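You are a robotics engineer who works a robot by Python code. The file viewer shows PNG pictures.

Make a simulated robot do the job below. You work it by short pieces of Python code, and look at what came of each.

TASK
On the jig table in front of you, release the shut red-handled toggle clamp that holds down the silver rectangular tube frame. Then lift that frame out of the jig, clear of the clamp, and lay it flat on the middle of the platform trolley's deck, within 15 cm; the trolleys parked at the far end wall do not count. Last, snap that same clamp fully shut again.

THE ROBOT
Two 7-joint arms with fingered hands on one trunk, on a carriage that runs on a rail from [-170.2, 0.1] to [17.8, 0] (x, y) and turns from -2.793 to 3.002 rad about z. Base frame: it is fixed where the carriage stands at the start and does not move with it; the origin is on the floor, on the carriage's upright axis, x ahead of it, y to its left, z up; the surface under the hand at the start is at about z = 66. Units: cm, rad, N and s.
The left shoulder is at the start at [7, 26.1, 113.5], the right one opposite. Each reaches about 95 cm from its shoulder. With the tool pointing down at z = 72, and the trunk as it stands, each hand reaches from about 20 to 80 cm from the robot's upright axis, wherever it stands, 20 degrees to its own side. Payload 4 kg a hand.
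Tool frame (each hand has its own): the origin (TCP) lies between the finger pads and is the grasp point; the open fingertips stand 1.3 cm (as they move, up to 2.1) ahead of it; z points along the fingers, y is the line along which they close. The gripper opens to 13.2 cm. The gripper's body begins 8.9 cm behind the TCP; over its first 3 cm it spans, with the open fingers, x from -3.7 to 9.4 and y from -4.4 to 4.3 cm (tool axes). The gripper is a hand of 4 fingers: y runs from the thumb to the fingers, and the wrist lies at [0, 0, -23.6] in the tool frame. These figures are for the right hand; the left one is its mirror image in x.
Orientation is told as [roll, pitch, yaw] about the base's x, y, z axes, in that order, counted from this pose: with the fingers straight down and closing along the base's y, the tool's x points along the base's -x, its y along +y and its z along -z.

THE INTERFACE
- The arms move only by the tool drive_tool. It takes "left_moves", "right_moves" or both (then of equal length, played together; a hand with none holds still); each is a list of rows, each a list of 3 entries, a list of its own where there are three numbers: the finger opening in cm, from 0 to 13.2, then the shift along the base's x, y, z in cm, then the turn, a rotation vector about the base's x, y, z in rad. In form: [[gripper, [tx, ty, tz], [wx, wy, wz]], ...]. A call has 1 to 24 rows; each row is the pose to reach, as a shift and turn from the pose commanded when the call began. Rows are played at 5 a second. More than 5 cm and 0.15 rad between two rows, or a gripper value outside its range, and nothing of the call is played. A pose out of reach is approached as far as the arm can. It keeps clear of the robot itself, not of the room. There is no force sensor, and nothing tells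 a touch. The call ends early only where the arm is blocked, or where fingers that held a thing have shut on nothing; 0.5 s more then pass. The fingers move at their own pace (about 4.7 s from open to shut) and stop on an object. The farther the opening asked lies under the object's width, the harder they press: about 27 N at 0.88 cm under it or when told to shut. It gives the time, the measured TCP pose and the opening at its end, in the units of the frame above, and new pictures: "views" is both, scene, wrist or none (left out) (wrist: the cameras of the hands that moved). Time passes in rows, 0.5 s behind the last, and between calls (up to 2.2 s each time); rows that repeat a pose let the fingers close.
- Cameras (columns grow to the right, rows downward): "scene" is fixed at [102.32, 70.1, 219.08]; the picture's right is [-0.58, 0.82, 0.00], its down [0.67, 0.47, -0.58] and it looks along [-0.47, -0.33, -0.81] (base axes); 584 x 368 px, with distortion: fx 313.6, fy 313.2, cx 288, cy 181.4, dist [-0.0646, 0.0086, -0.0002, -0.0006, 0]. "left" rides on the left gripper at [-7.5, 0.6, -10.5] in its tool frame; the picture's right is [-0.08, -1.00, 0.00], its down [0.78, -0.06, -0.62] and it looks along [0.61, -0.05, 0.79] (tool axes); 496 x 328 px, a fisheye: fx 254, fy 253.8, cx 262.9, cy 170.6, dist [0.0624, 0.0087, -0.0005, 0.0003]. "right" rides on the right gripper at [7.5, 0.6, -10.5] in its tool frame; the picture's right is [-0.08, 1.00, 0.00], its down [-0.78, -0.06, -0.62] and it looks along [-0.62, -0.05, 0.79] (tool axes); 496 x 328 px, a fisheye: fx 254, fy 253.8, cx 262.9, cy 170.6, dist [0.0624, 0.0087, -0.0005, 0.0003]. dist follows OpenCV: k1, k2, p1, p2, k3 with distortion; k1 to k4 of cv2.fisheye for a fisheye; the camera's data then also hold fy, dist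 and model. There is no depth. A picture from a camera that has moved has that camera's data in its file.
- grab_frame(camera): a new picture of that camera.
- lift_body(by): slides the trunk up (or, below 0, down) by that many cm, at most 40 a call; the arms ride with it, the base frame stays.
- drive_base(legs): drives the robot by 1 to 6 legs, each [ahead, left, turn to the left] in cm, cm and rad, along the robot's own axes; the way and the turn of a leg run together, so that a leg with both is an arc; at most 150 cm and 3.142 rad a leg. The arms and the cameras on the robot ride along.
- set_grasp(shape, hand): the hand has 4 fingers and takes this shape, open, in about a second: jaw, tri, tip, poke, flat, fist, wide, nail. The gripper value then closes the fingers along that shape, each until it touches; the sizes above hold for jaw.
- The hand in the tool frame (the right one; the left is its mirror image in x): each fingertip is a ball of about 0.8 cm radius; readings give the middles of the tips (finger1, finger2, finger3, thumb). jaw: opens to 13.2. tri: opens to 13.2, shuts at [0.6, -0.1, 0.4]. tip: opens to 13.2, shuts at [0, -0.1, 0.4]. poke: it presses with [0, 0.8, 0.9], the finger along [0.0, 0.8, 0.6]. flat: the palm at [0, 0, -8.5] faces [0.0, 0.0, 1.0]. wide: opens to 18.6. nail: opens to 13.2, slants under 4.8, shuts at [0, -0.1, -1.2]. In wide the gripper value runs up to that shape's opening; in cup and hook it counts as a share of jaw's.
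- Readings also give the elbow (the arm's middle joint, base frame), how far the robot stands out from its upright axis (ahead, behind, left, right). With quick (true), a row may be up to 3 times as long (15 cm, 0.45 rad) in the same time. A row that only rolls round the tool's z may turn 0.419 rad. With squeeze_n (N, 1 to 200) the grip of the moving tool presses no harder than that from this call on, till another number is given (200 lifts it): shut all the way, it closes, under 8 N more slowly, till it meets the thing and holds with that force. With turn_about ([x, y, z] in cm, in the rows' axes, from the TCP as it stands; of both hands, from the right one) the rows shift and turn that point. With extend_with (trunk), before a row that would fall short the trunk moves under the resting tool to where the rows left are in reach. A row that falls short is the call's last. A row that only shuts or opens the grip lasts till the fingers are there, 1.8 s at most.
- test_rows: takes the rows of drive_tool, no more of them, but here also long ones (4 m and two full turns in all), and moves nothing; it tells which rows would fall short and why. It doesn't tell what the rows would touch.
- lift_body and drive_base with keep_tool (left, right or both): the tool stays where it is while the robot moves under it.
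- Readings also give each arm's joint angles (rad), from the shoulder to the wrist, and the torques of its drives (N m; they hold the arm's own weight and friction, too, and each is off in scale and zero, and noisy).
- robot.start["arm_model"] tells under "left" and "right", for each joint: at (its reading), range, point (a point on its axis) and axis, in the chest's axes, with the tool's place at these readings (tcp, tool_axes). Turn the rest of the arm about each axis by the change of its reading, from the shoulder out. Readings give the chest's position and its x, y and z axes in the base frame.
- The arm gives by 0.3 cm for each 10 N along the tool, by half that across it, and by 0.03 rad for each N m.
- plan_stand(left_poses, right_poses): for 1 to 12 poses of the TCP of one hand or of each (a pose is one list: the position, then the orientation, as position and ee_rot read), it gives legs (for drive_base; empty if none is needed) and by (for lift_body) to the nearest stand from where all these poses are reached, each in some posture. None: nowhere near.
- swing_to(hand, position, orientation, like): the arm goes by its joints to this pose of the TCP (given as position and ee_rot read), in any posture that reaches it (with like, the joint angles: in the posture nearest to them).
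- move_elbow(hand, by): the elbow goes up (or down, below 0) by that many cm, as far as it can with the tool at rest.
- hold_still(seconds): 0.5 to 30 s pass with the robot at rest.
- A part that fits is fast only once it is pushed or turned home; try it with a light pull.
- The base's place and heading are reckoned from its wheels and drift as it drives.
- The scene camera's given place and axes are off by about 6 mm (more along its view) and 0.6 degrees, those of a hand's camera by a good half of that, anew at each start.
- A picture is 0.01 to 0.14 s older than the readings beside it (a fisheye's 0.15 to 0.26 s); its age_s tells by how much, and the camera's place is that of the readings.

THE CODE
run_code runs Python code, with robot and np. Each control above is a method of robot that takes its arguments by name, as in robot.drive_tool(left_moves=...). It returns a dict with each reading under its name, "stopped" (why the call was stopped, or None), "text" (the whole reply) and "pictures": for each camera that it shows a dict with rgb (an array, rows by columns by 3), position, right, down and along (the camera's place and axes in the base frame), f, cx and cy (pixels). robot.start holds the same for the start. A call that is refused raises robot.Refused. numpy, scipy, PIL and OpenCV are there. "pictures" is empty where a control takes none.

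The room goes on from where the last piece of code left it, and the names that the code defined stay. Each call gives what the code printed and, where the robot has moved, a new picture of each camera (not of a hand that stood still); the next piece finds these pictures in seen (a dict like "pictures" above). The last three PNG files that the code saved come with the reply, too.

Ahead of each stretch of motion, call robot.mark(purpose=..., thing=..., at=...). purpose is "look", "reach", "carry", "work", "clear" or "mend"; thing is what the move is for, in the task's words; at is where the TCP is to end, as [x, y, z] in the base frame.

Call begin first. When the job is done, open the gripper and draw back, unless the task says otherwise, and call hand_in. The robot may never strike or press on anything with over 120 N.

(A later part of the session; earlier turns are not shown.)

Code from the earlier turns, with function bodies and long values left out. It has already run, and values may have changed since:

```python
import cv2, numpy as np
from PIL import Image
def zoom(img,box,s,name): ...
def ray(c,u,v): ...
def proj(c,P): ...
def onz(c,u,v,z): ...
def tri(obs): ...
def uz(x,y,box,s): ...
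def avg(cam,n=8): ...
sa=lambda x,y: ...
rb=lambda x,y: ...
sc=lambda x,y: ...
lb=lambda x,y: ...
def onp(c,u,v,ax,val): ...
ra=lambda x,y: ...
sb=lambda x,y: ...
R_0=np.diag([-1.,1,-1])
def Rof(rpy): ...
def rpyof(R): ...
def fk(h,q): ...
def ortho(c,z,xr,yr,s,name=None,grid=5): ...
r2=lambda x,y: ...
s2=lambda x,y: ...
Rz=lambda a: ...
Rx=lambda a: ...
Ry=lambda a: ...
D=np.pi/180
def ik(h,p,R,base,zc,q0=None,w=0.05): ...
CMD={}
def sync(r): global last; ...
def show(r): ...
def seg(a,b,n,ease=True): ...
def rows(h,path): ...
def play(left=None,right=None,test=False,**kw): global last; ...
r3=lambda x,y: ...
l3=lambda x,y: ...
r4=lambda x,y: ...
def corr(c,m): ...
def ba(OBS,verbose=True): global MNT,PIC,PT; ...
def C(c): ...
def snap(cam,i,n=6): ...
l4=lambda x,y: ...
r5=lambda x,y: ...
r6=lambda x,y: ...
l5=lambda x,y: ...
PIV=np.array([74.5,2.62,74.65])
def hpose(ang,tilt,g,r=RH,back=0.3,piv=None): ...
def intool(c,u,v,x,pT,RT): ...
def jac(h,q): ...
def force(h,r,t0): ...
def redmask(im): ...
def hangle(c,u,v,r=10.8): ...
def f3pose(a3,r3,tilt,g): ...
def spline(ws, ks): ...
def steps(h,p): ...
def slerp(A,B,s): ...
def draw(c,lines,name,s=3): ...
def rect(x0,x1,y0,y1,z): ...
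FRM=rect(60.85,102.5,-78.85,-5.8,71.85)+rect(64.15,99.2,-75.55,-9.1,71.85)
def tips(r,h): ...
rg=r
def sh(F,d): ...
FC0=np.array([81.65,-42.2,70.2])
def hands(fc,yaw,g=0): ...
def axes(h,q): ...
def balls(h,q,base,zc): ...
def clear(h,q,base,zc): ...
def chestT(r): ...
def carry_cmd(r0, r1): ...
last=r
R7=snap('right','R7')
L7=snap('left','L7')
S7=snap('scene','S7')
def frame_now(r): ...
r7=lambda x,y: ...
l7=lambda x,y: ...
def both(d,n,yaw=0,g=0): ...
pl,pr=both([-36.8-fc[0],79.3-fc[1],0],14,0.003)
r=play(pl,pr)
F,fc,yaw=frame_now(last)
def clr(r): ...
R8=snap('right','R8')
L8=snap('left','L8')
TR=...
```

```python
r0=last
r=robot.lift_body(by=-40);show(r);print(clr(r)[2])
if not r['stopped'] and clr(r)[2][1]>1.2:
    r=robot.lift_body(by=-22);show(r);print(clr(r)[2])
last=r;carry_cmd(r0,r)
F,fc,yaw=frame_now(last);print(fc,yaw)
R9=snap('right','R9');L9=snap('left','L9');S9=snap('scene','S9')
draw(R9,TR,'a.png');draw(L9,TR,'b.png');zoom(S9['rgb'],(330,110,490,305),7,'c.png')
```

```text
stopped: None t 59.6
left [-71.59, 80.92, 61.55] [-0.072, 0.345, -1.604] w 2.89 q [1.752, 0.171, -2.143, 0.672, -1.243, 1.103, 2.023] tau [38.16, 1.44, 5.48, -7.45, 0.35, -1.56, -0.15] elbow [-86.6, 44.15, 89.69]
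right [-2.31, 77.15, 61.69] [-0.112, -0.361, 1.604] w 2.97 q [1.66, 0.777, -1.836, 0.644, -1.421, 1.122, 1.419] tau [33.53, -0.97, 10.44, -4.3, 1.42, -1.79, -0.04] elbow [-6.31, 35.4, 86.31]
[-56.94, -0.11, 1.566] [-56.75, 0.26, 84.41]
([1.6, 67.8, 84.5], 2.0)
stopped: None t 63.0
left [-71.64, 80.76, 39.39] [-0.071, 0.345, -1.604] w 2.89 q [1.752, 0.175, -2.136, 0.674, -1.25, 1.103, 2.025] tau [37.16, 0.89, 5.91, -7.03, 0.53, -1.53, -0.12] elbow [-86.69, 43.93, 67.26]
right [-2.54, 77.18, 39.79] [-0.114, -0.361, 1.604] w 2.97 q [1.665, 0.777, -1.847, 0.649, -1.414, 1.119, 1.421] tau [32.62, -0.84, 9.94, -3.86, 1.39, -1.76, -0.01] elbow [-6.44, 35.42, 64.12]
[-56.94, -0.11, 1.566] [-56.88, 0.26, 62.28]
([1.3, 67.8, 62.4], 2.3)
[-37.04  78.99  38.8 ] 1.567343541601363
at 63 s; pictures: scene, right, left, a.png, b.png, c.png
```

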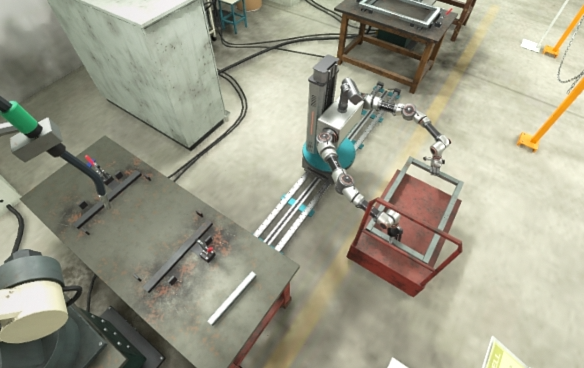

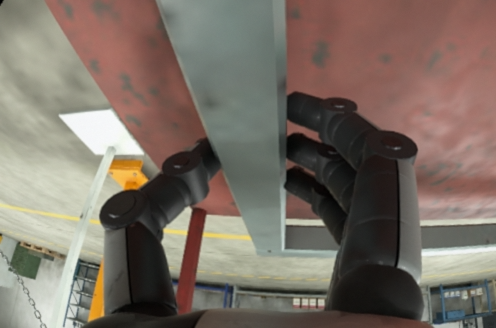

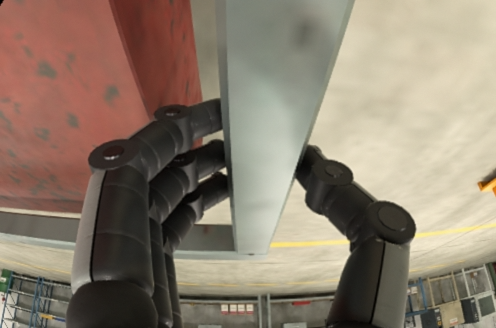

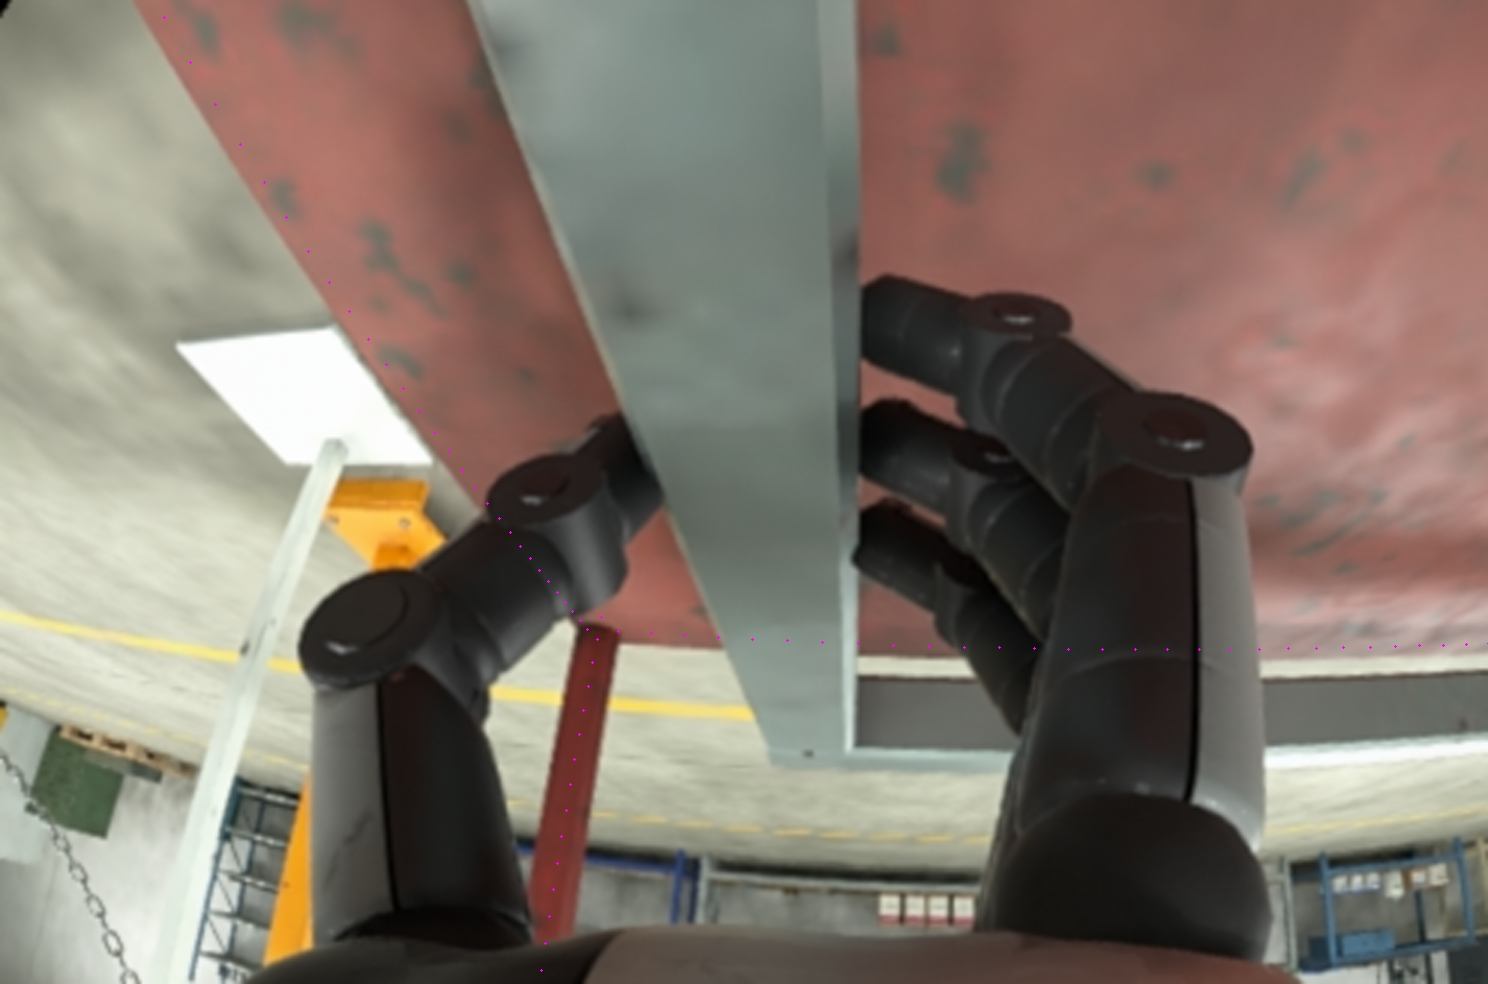

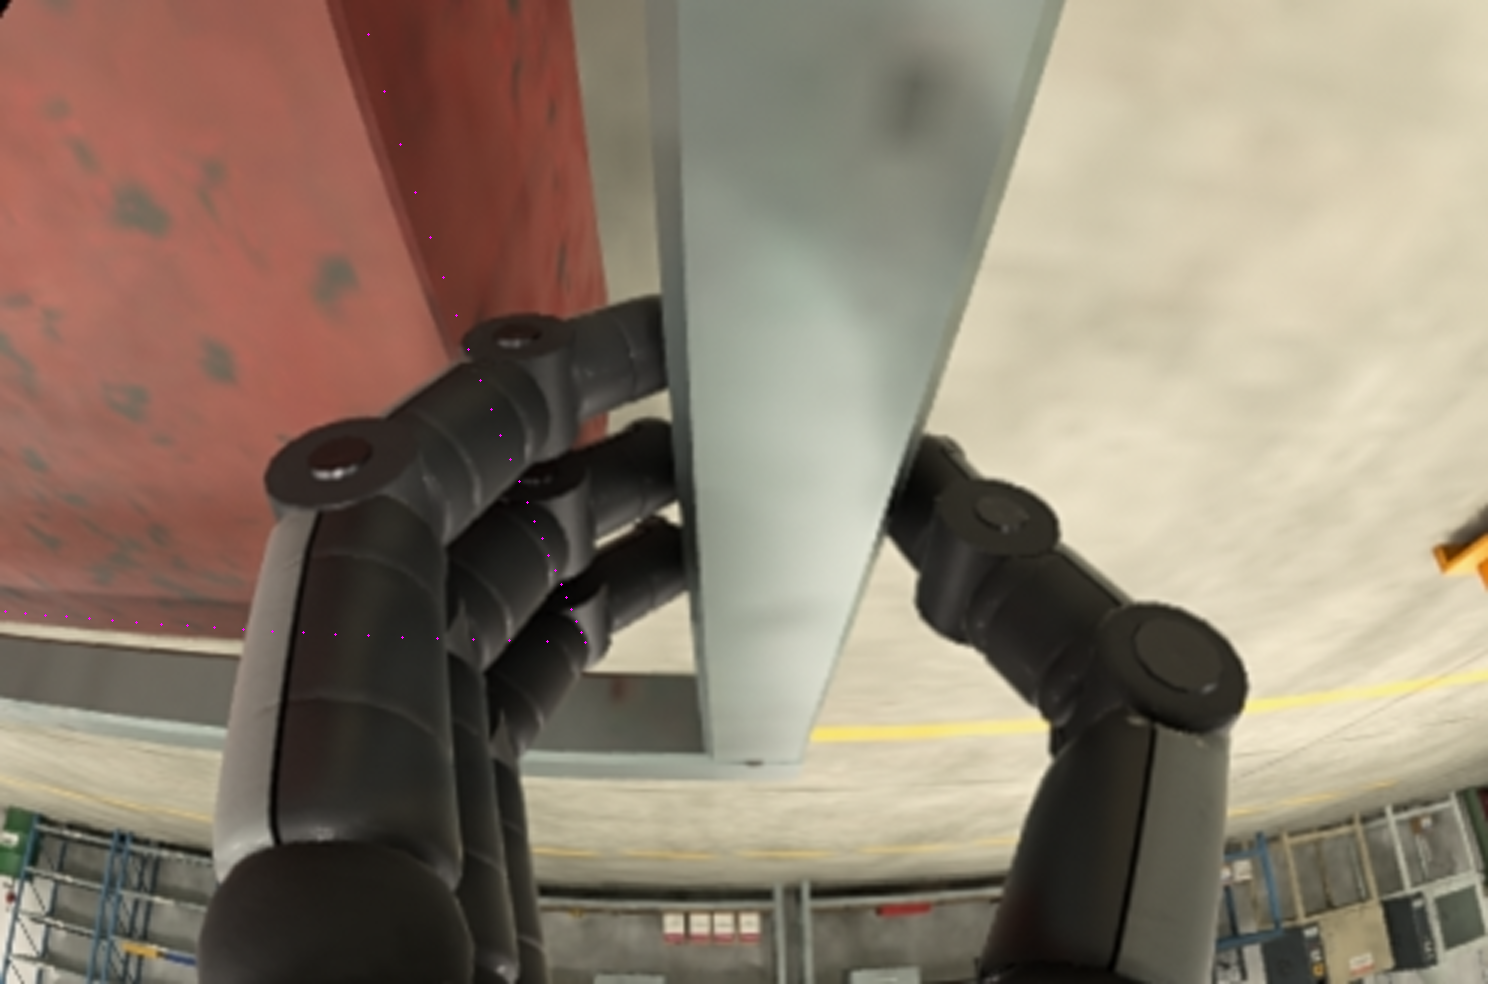

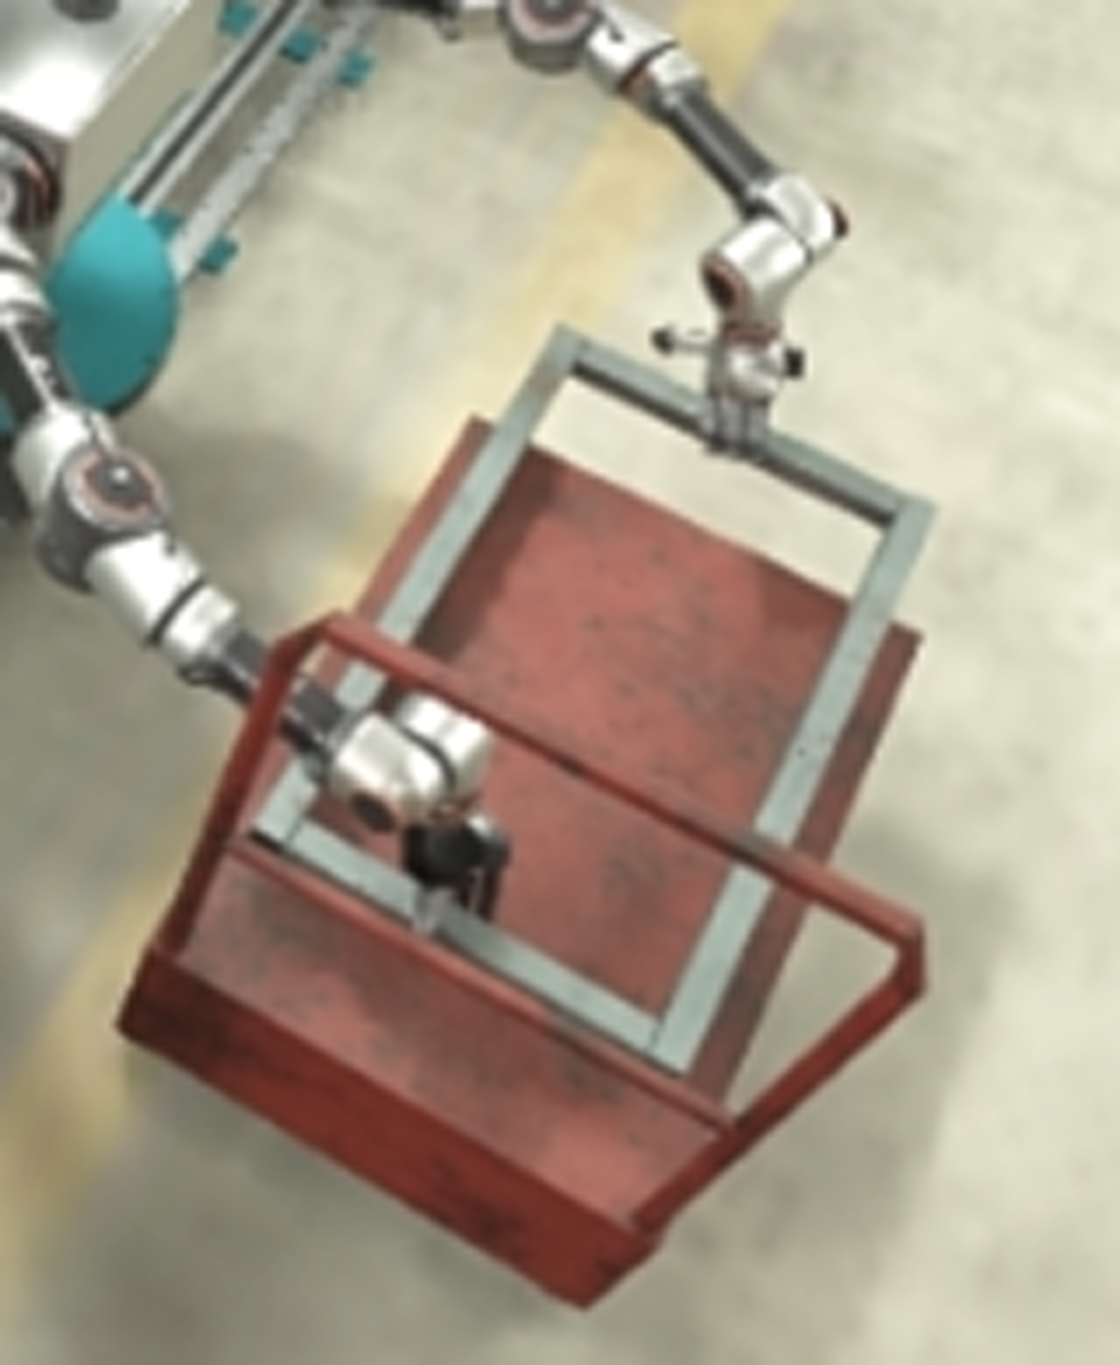

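```python
def U(c,x,y,s=3): return (C(c),*uz(x,y,(0,0),s))
for z in (32,32.5,33,33.5):
    print(z,'far',np.array([onz(*o,z)[1] for o in (U(R7,1000,191),U(R8,1000,71),U(L7,650,180),U(L8,500,62),U(R9,900,657),U(R9,680,646),U(L9,150,633))]),
      'back',np.array([onz(*o,z)[0] for o in (U(R7,1476,243),U(R8,1390,118),U(L9,397,208),U(L9,326,2))]),
      'front',np.array([onz(*o,z)[0] for o in (U(R7,947,3),U(L7,174,2),U(R9,230,155),U(R9,430,452))]))
```

```text
32 far [105.09 104.69 105.45 105.34 108.05 107.92 107.59] back [-64.23 -63.82 -63.12 -63.01] front [11.5  11.91 12.48 12.83]
32.5 far [104.74 104.45 105.12 105.11 106.67 106.55 106.31] back [-63.7  -63.43 -63.39 -63.28] front [11.54 11.52 11.93 12.27]
33 far [104.38 104.2  104.79 104.88 105.29 105.17 105.03] back [-63.16 -63.05 -63.66 -63.56] front [11.59 11.12 11.38 11.7 ]
33.5 far [104.03 103.95 104.47 104.65 103.91 103.79 103.75] back [-62.62 -62.66 -63.93 -63.83] front [11.64 10.73 10.82 11.14]
at 63 s; pictures: none, as the robot has not moved
```

```python
tL=np.array(last['left_joint torques']);tR=np.array(last['right_joint torques'])
ds=[(.15,.15,-.5),(.4,.4,-1.3),(.6,.6,-2.1),(.75,.75,-2.8),(.8,.8,-3.4),(.8,.8,-3.8),(.8,.8,-4.1),(.8,.8,-4.35),(.8,.8,-4.55)]
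pl=[[CMD['left'][0]+d,CMD['left'][1],0] for d in ds];pr=[[CMD['right'][0]+d,CMD['right'][1],0] for d in ds]
robot.mark(purpose='carry',thing='silver rectangular tube frame',at=pl[-1][0].tolist())
r=play(pl,pr)
print(force('left',r,tL),force('right',r,tR));F,fc,yaw=frame_now(last);print(fc,yaw,clr(r)[2])
```

```text
stopped: None t 65.0
left [-70.92, 81.52, 35.6] [-0.072, 0.35, -1.604] w 2.89 q [1.665, 0.124, -2.136, 0.571, -1.253, 1.063, 1.993] tau [26.51, 1.09, 2.29, -4.14, 0.3, -0.13, -0.13] elbow [-84.77, 44.55, 64.19]
right [-1.71, 77.79, 35.66] [-0.111, -0.367, 1.606] w 2.99 q [1.567, 0.733, -1.819, 0.534, -1.379, 1.058, 1.349] tau [26.97, 0.01, 6.45, -3.25, 0.99, -0.45, -0.06] elbow [-7.78, 36.5, 61.56]
[-56.93, -0.11, 1.566] [-56.72, 0.04, 62.52]
(array([ -1.03,  -1.85, -13.78]), array([ 0.1 , -0.17, -0.4 , -0.03,  0.12, -0.01, -0.01])) (array([-0.01, -3.61, -7.08]), array([ 0.34, -0.19, -0.99,  0.05,  0.21, -0.09, -0.05]))
[-36.27  79.68  34.84] 1.5652643765715428 ([2.3, 67.9, 58.1], 1.3)
at 65 s; pictures: scene, right, left
```

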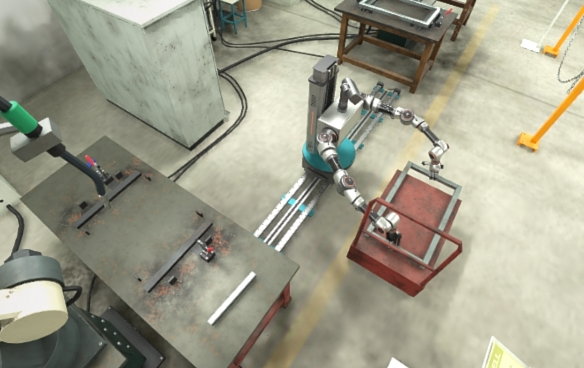

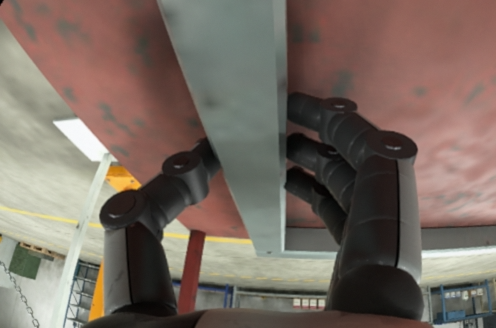

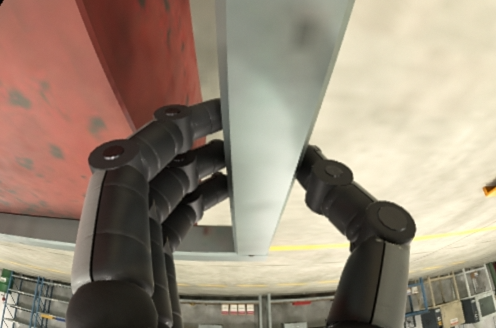

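```python
robot.mark(purpose='clear',thing='silver rectangular tube frame',at=[-65,64.5,58])
r=play([[CMD['left'][0]+[0,0,.3],CMD['left'][1],6.0]],[[CMD['right'][0]+[0,0,.3],CMD['right'][1],6.0]])
b=r['robot x, y, heading'];Bz=Rz(b[2]);W=lambda p:Bz@np.array(p,float)+[b[0],b[1],0]
RP=Rx(-6*D)@Rz(np.pi/2)@R_0
c=CMD['left'];pl=spline([c,[c[0]+[0,-.8,5],c[1],6.5],[W([64.6,8,57]),Bz@RP,13.2]],[0,3,19])
c=CMD['right'];pr=spline([c,[c[0]+[-.3,-.8,5],c[1],6.5],[W([58,-36,56]),c[1],9]],[0,3,19])
steps('left',pl);steps('right',pr)
q=np.array(r['right_joint angles'])
for p in pr[::2]:
    q,e,pt=ik('right',p[0],p[1],b,62.4,q);print(round(e,2),q,round(min(np.hypot(10-x[0],max(0,57.3-x[1]))-1.2-r_ for x,r_ in balls('right',q,b,62.4)),1))
t=play(pl,pr,test=True)
```

```text
stopped: None t 66.5
left [-70.99, 81.47, 35.53] [-0.078, 0.351, -1.604] w 5.92 q [1.663, 0.122, -2.14, 0.569, -1.255, 1.066, 1.997] tau [25.46, -0.4, 2.32, -3.98, 0.5, -0.36, -0.13] elbow [-84.81, 44.21, 64.19]
right [-1.59, 77.89, 35.6] [-0.108, -0.365, 1.602] w 5.86 q [1.557, 0.719, -1.812, 0.499, -1.367, 1.063, 1.326] tau [20.32, -0.6, 4.5, -2.27, 0.59, -0.31, -0.02] elbow [-8.21, 36.86, 61.12]
[-56.93, -0.11, 1.566] [-56.84, -0.02, 62.48]
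left [1.78 1.73 1.55 1.43 1.44 1.45 1.47 1.48 1.51 1.53 1.55 1.58 1.61 1.64
 1.68 1.72 1.76 1.81 1.86] [0.   0.   0.   0.01 0.02 0.03 0.05 0.06 0.07 0.08 0.1  0.11 0.12 0.13
 0.14 0.15 0.16 0.17 0.18]
right [1.8  1.74 1.54 1.41 1.46 1.52 1.59 1.67 1.76 1.85 1.95 2.05 2.16 2.27
 2.38 2.49 2.6  2.72 2.84] [0. 0. 0. 0. 0. 0. 0. 0. 0. 0. 0. 0. 0. 0. 0. 0. 0. 0. 0.]
0.0 [ 1.58  0.74 -1.82  0.54 -1.38  1.08  1.35] 1.4
0.0 [ 1.65  0.77 -1.83  0.62 -1.41  1.12  1.39] 1.6
0.0 [ 1.71  0.81 -1.84  0.71 -1.44  1.16  1.45] 2.1
0.0 [ 1.78  0.86 -1.86  0.83 -1.47  1.2   1.52] 3.2
0.0 [ 1.85  0.9  -1.87  0.96 -1.51  1.24  1.61] 4.9
0.0 [ 1.91  0.94 -1.87  1.1  -1.54  1.29  1.7 ] 7.0
0.0 [ 1.98  0.98 -1.87  1.25 -1.56  1.35  1.81] 9.3
0.0 [ 2.03  1.01 -1.87  1.4  -1.58  1.41  1.93] 12.2
0.0 [ 2.09  1.03 -1.86  1.56 -1.58  1.46  2.06] 15.6
0.0 [ 2.13  1.03 -1.84  1.71 -1.57  1.51  2.21] 19.0
every row is in reach
left fingertips at the last pose, as now bent (base frame): [[-66.6, 61.1, 56.4], [-64.3, 61.0, 56.7], [-62.0, 61.0, 57.0], [-64.3, 68.7, 56.9]]
right fingertips at the last pose, as now bent (base frame): [[-24.0, 56.1, 54.8], [-24.2, 58.3, 55.6], [-24.3, 60.4, 56.5], [-16.6, 58.2, 56.5]]
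at 66 s; pictures: scene, right, left
```

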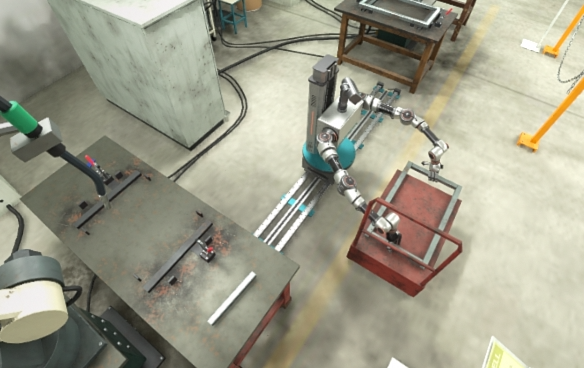

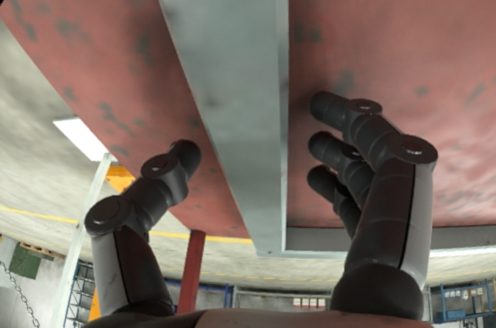

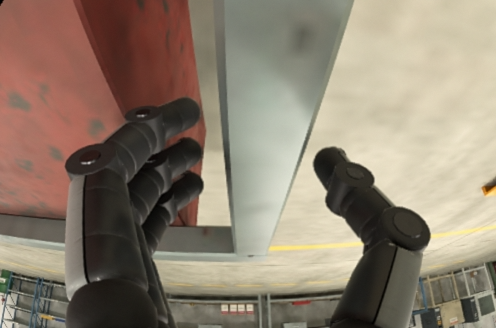

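```python
def upthen(c,d,end,n):
    out=[]
    for i in range(1,n+1):
        u=min(1,i/4);s=np.clip((i-2)/(n-2),0,1);s=.4*s+.6*(3*s*s-2*s**3)
        out.append([c[0]+np.array(d)*u+(end[0]-c[0]-d)*s,slerp(c[1],end[1],s),c[2]+(end[2]-c[2])*s])
    return out
pl=upthen(CMD['left'],[0,-1,6.5],[W([64.6,8,57]),Bz@RP,13.2],18)
pr=upthen(CMD['right'],[-.7,-1,6.5],[W([58,-36,56]),CMD['right'][1],9],18)
steps('left',pl)
r=play(pl,pr)
if not r['stopped']:
    r=robot.lift_body(by=40);sync(r);show(r)
S=snap('scene','x');zoom(S['rgb'],(330,140,490,305),7,'a.png')
ortho(C(S),33,(-85,25),(45,115),9,'b.png',10);ortho(C(S),36.3,(-85,25),(45,115),9,'c.png',10)
```

```text
left [1.64 1.64 2.26 2.52 1.27 1.47 1.64 1.76 1.84 1.88 1.88 1.84 1.76 1.64
 1.47 1.27 1.02 0.74] [0.   0.   0.05 0.07 0.09 0.1  0.11 0.12 0.12 0.13 0.13 0.12 0.12 0.11
 0.1  0.09 0.07 0.05]
stopped: None t 71.2
left [-64.23, 64.81, 57.15] [0.004, 0.108, 3.139] w 13.17 q [1.979, 0.272, -1.866, 0.967, -1.063, 1.59, 0.661] tau [22.72, 0.16, 4.54, -2.73, 0.78, -0.19, -0.16] elbow [-89.38, 41.16, 76.34]
right [-20.55, 58.05, 56.4] [-0.11, -0.366, 1.605] w 8.96 q [2.131, 1.025, -1.833, 1.702, -1.564, 1.52, 2.201] tau [15.77, -6.43, 8.11, -3.08, 0.48, -0.2, 0.0] elbow [-0.4, 25.87, 73.63]
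[-56.93, -0.11, 1.566] [-56.82, 0.01, 62.51]
stopped: None t 76.9
left [-64.33, 64.83, 97.23] [0.002, 0.108, 3.139] w 13.17 q [1.988, 0.274, -1.881, 0.974, -1.051, 1.581, 0.661] tau [23.01, 0.7, 4.58, -3.46, 0.86, 0.01, -0.12] elbow [-89.94, 41.32, 116.18]
right [-20.54, 57.97, 96.34] [-0.11, -0.366, 1.605] w 8.96 q [2.147, 1.023, -1.857, 1.702, -1.557, 1.508, 2.201] tau [16.09, -6.86, 8.47, -3.33, 0.56, -0.16, 0.02] elbow [-0.12, 25.41, 113.52]
[-56.93, -0.11, 1.566] [-56.66, -0.03, 102.37]
at 77 s; pictures: scene, right, left, a.png, b.png, c.png
```

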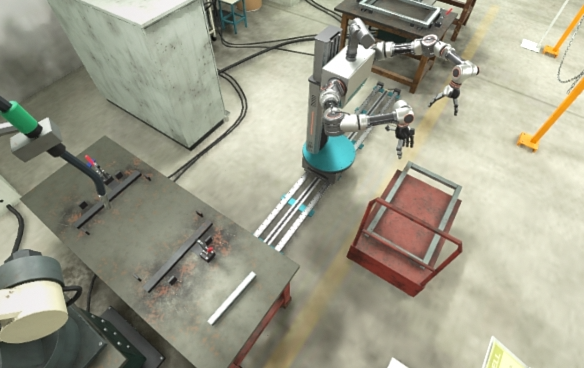

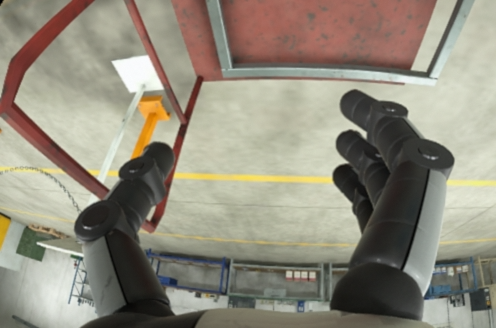

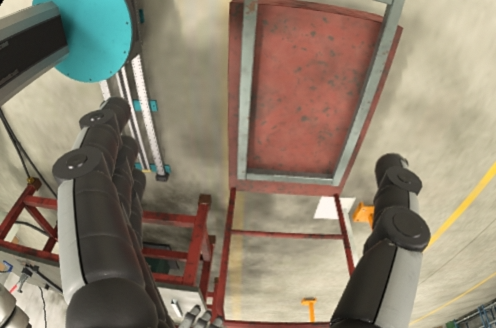

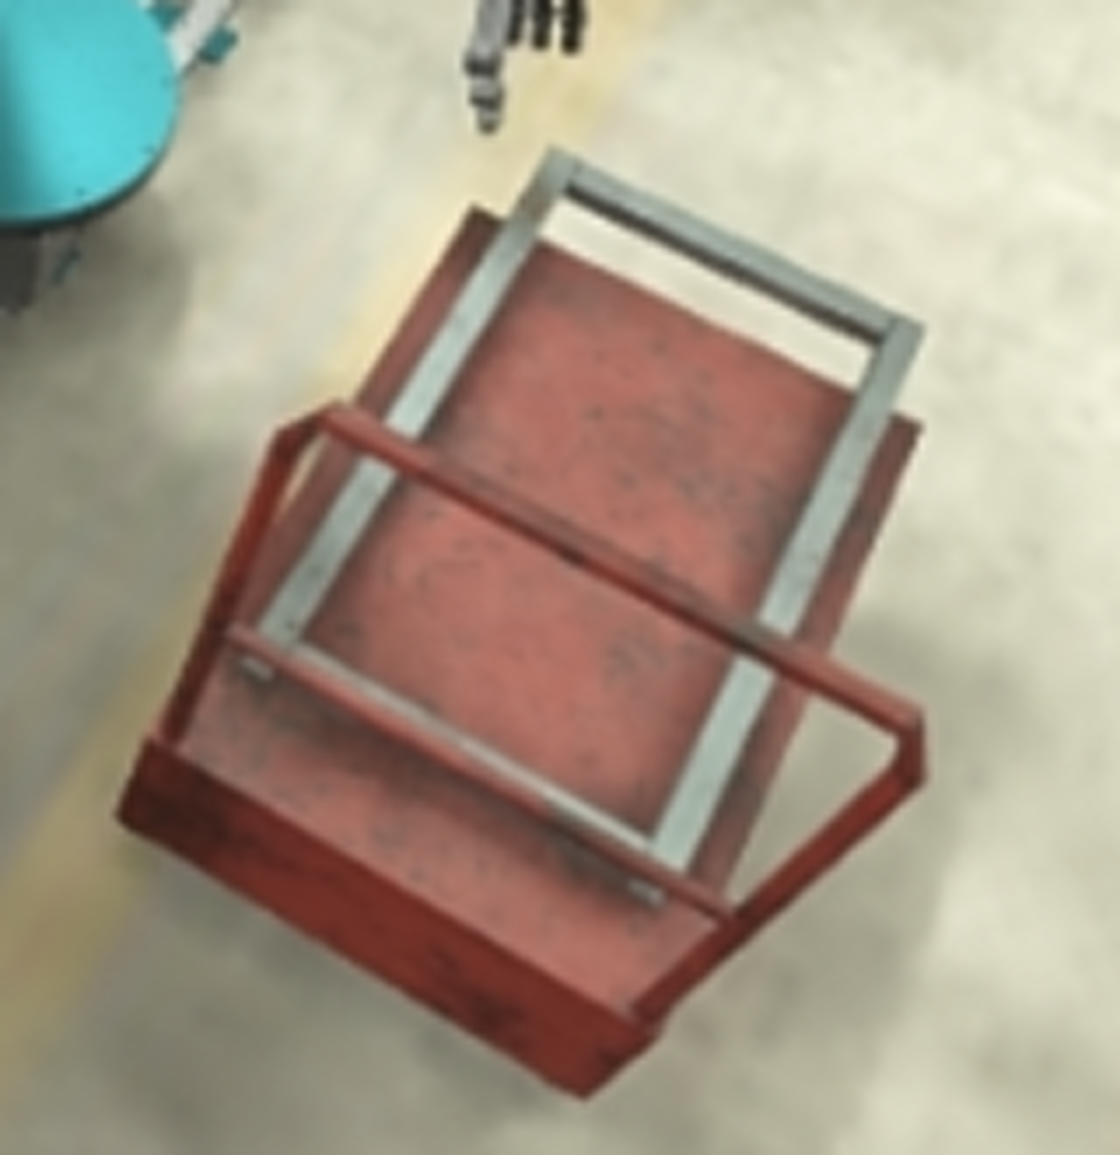

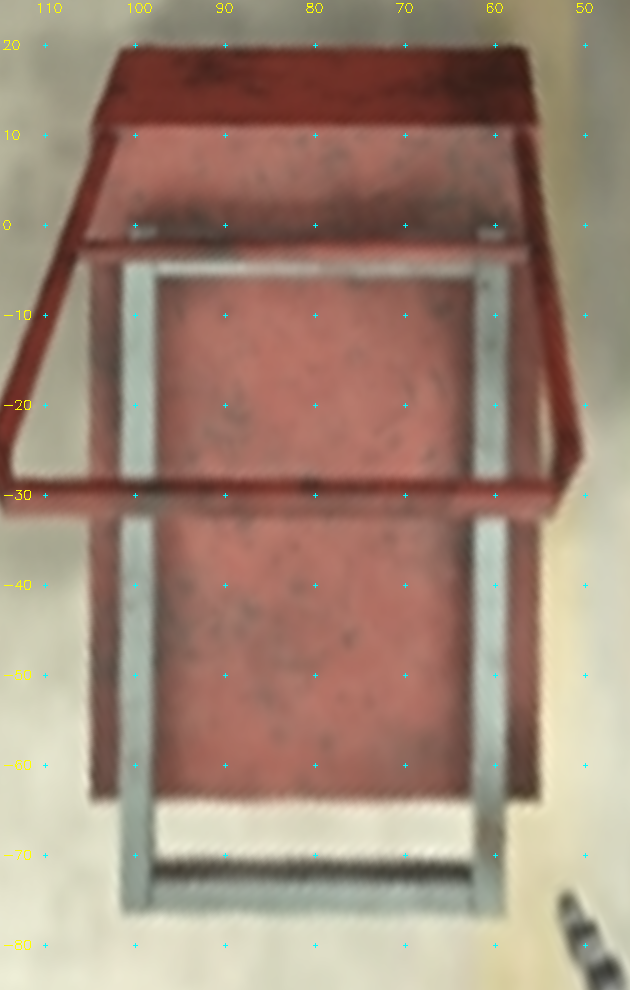

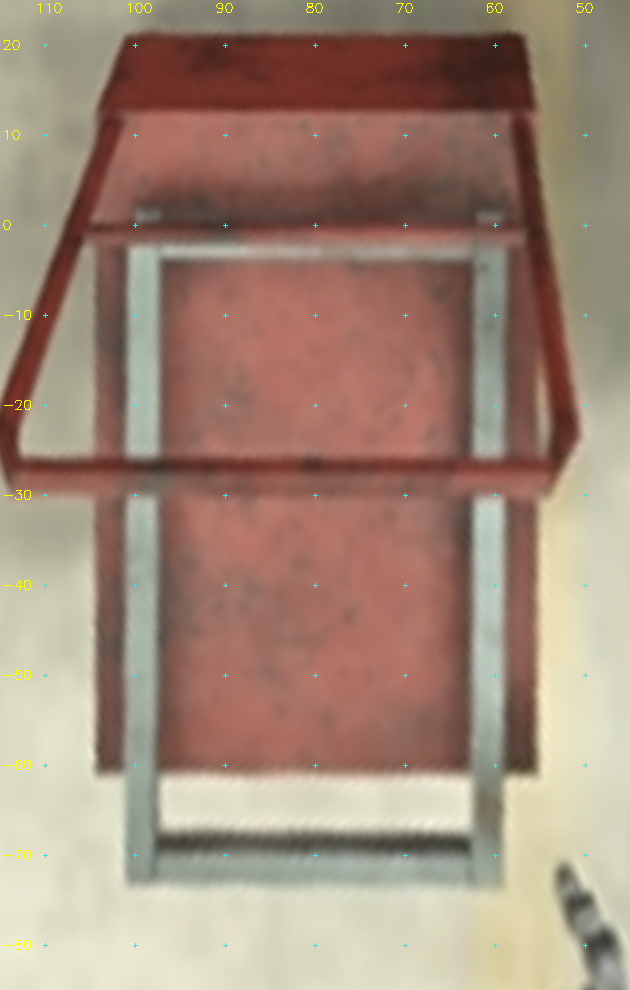

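```python
robot.mark(purpose='reach',thing='red handle of the opened toggle clamp',at=[74.6,7.5,78])
r=robot.drive_base(legs=[[0,0,-1.566],[66.5,0,0]]);sync(r);show(r)
if not r['stopped']:
    r=robot.set_grasp(shape='wide',hand='left');sync(r);CMD['left'][2]=r['left_width'];show(r);print(r['left_fingertips'])
LA=snap('left','LA')
zoom(LA['rgb'],(0,0,496,328),3,'a.png')
for nm in('boltNB','boltFB','boltNF','boltFF','pinB_n','pinB_f'): print(nm,proj(C(LA),PT[nm])[0])
zoom(LA['rgb'],(210,50,330,190),9,'b.png')
```

```text
stopped: None t 84.3
left [74.53, 7.49, 97.15] [0.005, 0.105, 1.57] w 13.17 q [1.988, 0.272, -1.881, 0.97, -1.049, 1.583, 0.66] tau [22.6, 0.19, 4.74, -2.82, 0.77, -0.08, -0.14] elbow [50.9, 33.19, 116.3]
right [67.76, -36.26, 96.3] [-0.113, -0.364, 0.033] w 8.96 q [2.149, 1.021, -1.855, 1.7, -1.555, 1.51, 2.201] tau [15.86, -5.93, 8.3, -2.57, 0.45, -0.21, 0.03] elbow [35.23, -56.36, 113.78]
[9.26, -0.04, -0.002] [9.71, -0.04, 102.28]
stopped: None t 85.2
left [74.48, 7.59, 97.17] [0.003, 0.105, 1.57] w 18.42 q [1.988, 0.272, -1.881, 0.97, -1.049, 1.583, 0.66] tau [22.4, 0.13, 4.52, -3.15, 0.82, -0.11, -0.17] elbow [50.9, 33.19, 116.3]
right [67.46, -36.24, 96.45] [-0.112, -0.365, 0.034] w 8.96 q [2.149, 1.021, -1.855, 1.702, -1.555, 1.51, 2.201] tau [15.63, -6.62, 8.23, -3.0, 0.48, -0.19, 0.05] elbow [35.18, -56.57, 113.69]
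[9.21, -0.05, -0.002] [9.65, 0.04, 102.34]
[[-2.29, 10.2, -1.16], [0.04, 9.99, -1.21], [2.25, 10.12, -1.19], [0.0, -10.1, -1.48]]
boltNB [250.45  65.71]
boltFB [277.83  67.72]
boltNF [248.93  89.66]
boltFF [274.94  91.84]
pinB_n [253.86  74.34]
pinB_f [274.17  76.1 ]
at 85 s; pictures: scene, right, left, a.png, b.png
```

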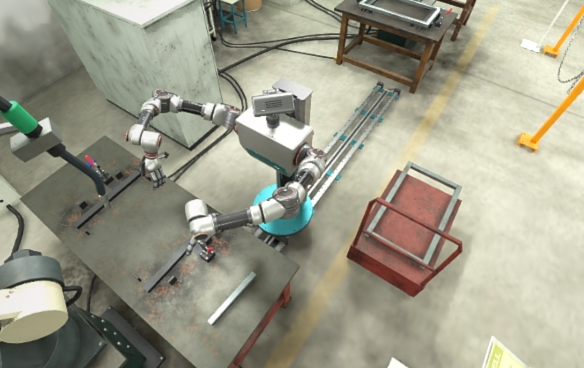

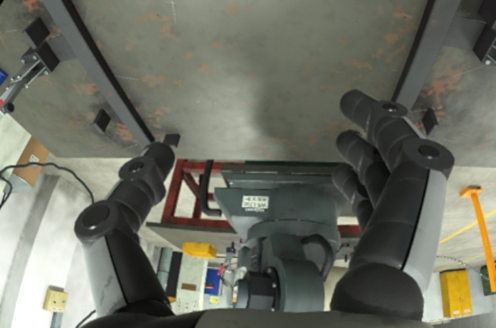

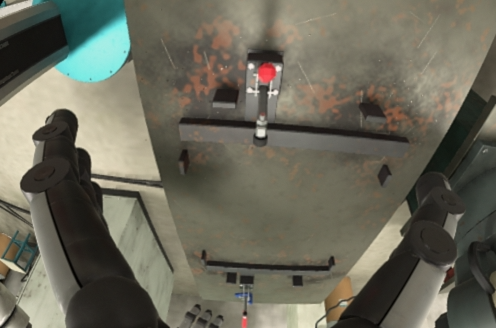

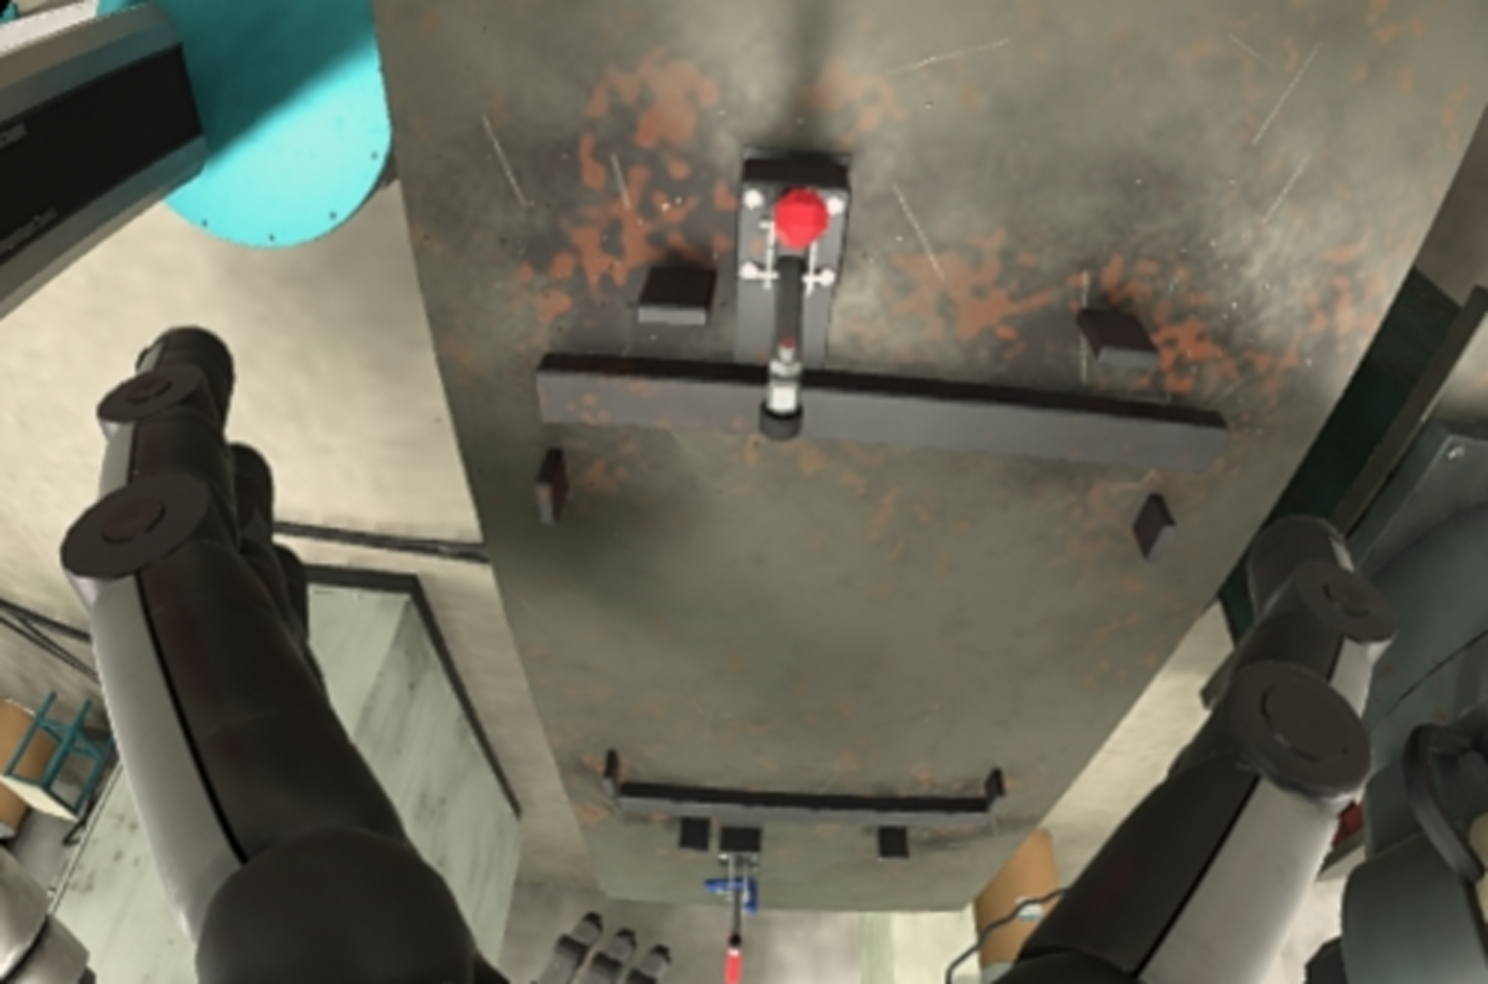

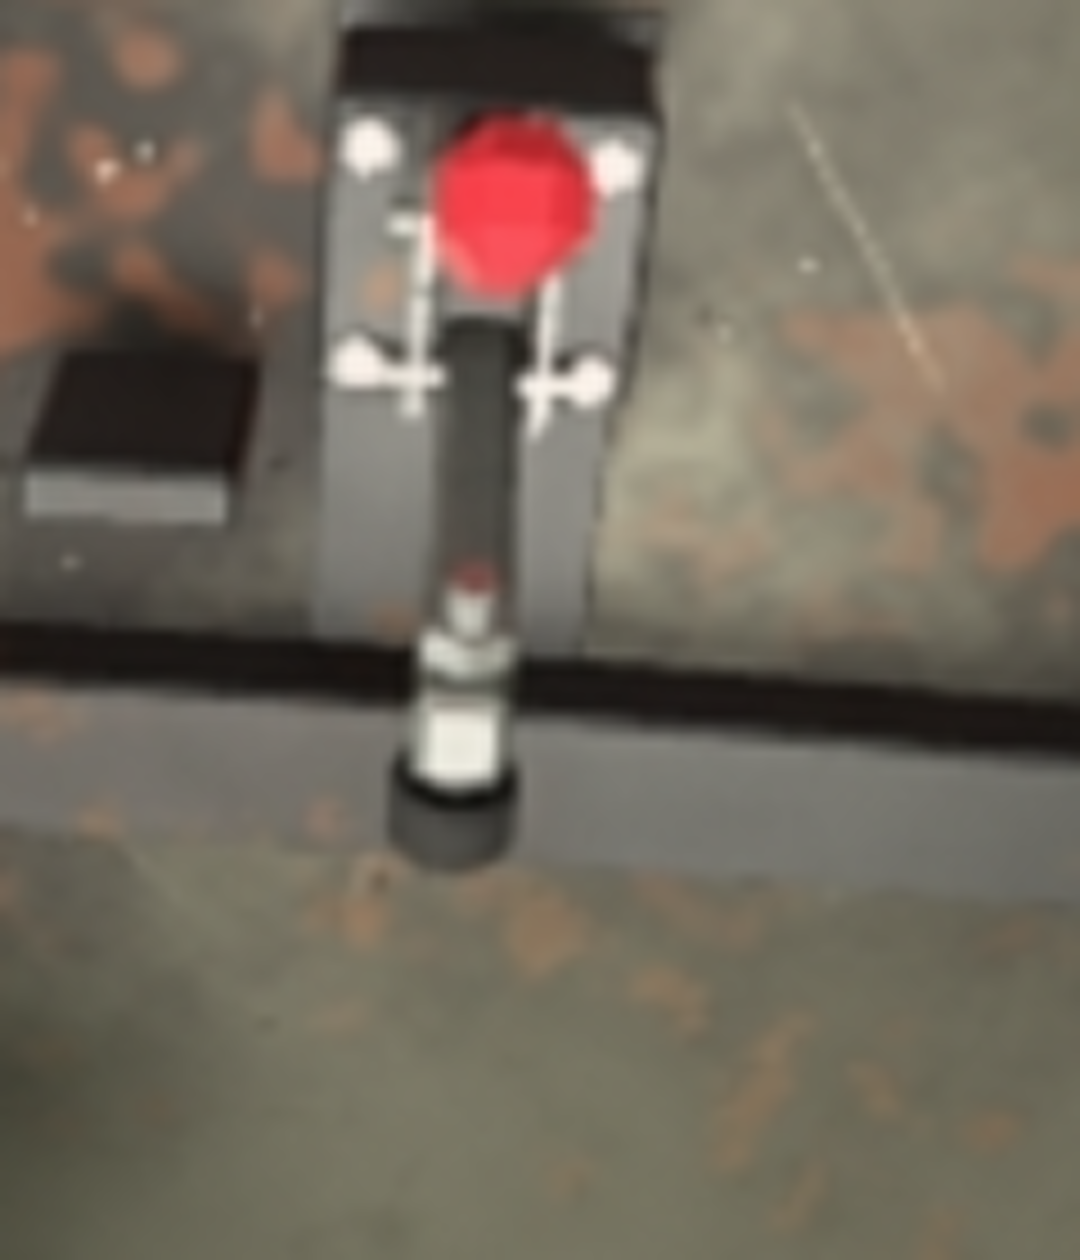

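```python
gw=18.6
def ppose(a,dz=0,tilt=-6):
    R=Rx(tilt*D)@Rz(np.pi/2)@R_0
    P=PIV+10.8*np.array([0,np.cos(a*D),np.sin(a*D)])+[0,-1.0,0.8+dz]
    return [P+8.5*R[:,2],R,gw]
c=CMD['left'];e=ppose(63,.5)
p=[[c[0]+(e[0]-c[0])*s,e[1],gw] for s in (.08,.22,.38,.54,.69,.82,.93,1)]+[ppose(a) for a in (58,52,46,40,34,28,22,17,13,9,6)]
t=play(p,test=True)
robot.mark(purpose='work',thing='red handle of the toggle clamp',at=p[-1][0].tolist())
r=play(p);print(p[-1][0])
L=snap('left','x');S=snap('scene','x')
zoom(L['rgb'],(0,0,496,328),3,'a.png');zoom(S['rgb'],(170,205,250,285),12,'b.png')
```

```text
every row is in reach
left fingertips at the last pose, as now bent (base frame): [[64.3, 13.9, 69.1], [64.4, 11.6, 69.4], [64.4, 9.3, 69.6], [84.6, 11.6, 69.7]]
stopped: None t 89.3
left [74.53, 11.5, 68.18] [0.003, 0.105, 1.57] w 18.48 q [1.602, 0.37, -2.005, 1.105, -1.251, 1.145, 0.654] tau [21.95, -0.38, 4.29, -0.9, 0.65, -0.23, -0.13] elbow [52.69, 36.72, 102.35]
right [67.45, -36.24, 96.47] [-0.112, -0.365, 0.034] w 8.96 q [2.147, 1.021, -1.855, 1.702, -1.555, 1.51, 2.201] tau [15.63, -6.6, 8.2, -3.09, 0.47, -0.22, 0.01] elbow [35.17, -56.52, 113.7]
[9.21, -0.05, -0.002] [9.63, 0.04, 102.37]
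[74.58 11.47 68.13]
at 89 s; pictures: scene, left, a.png, b.png
```

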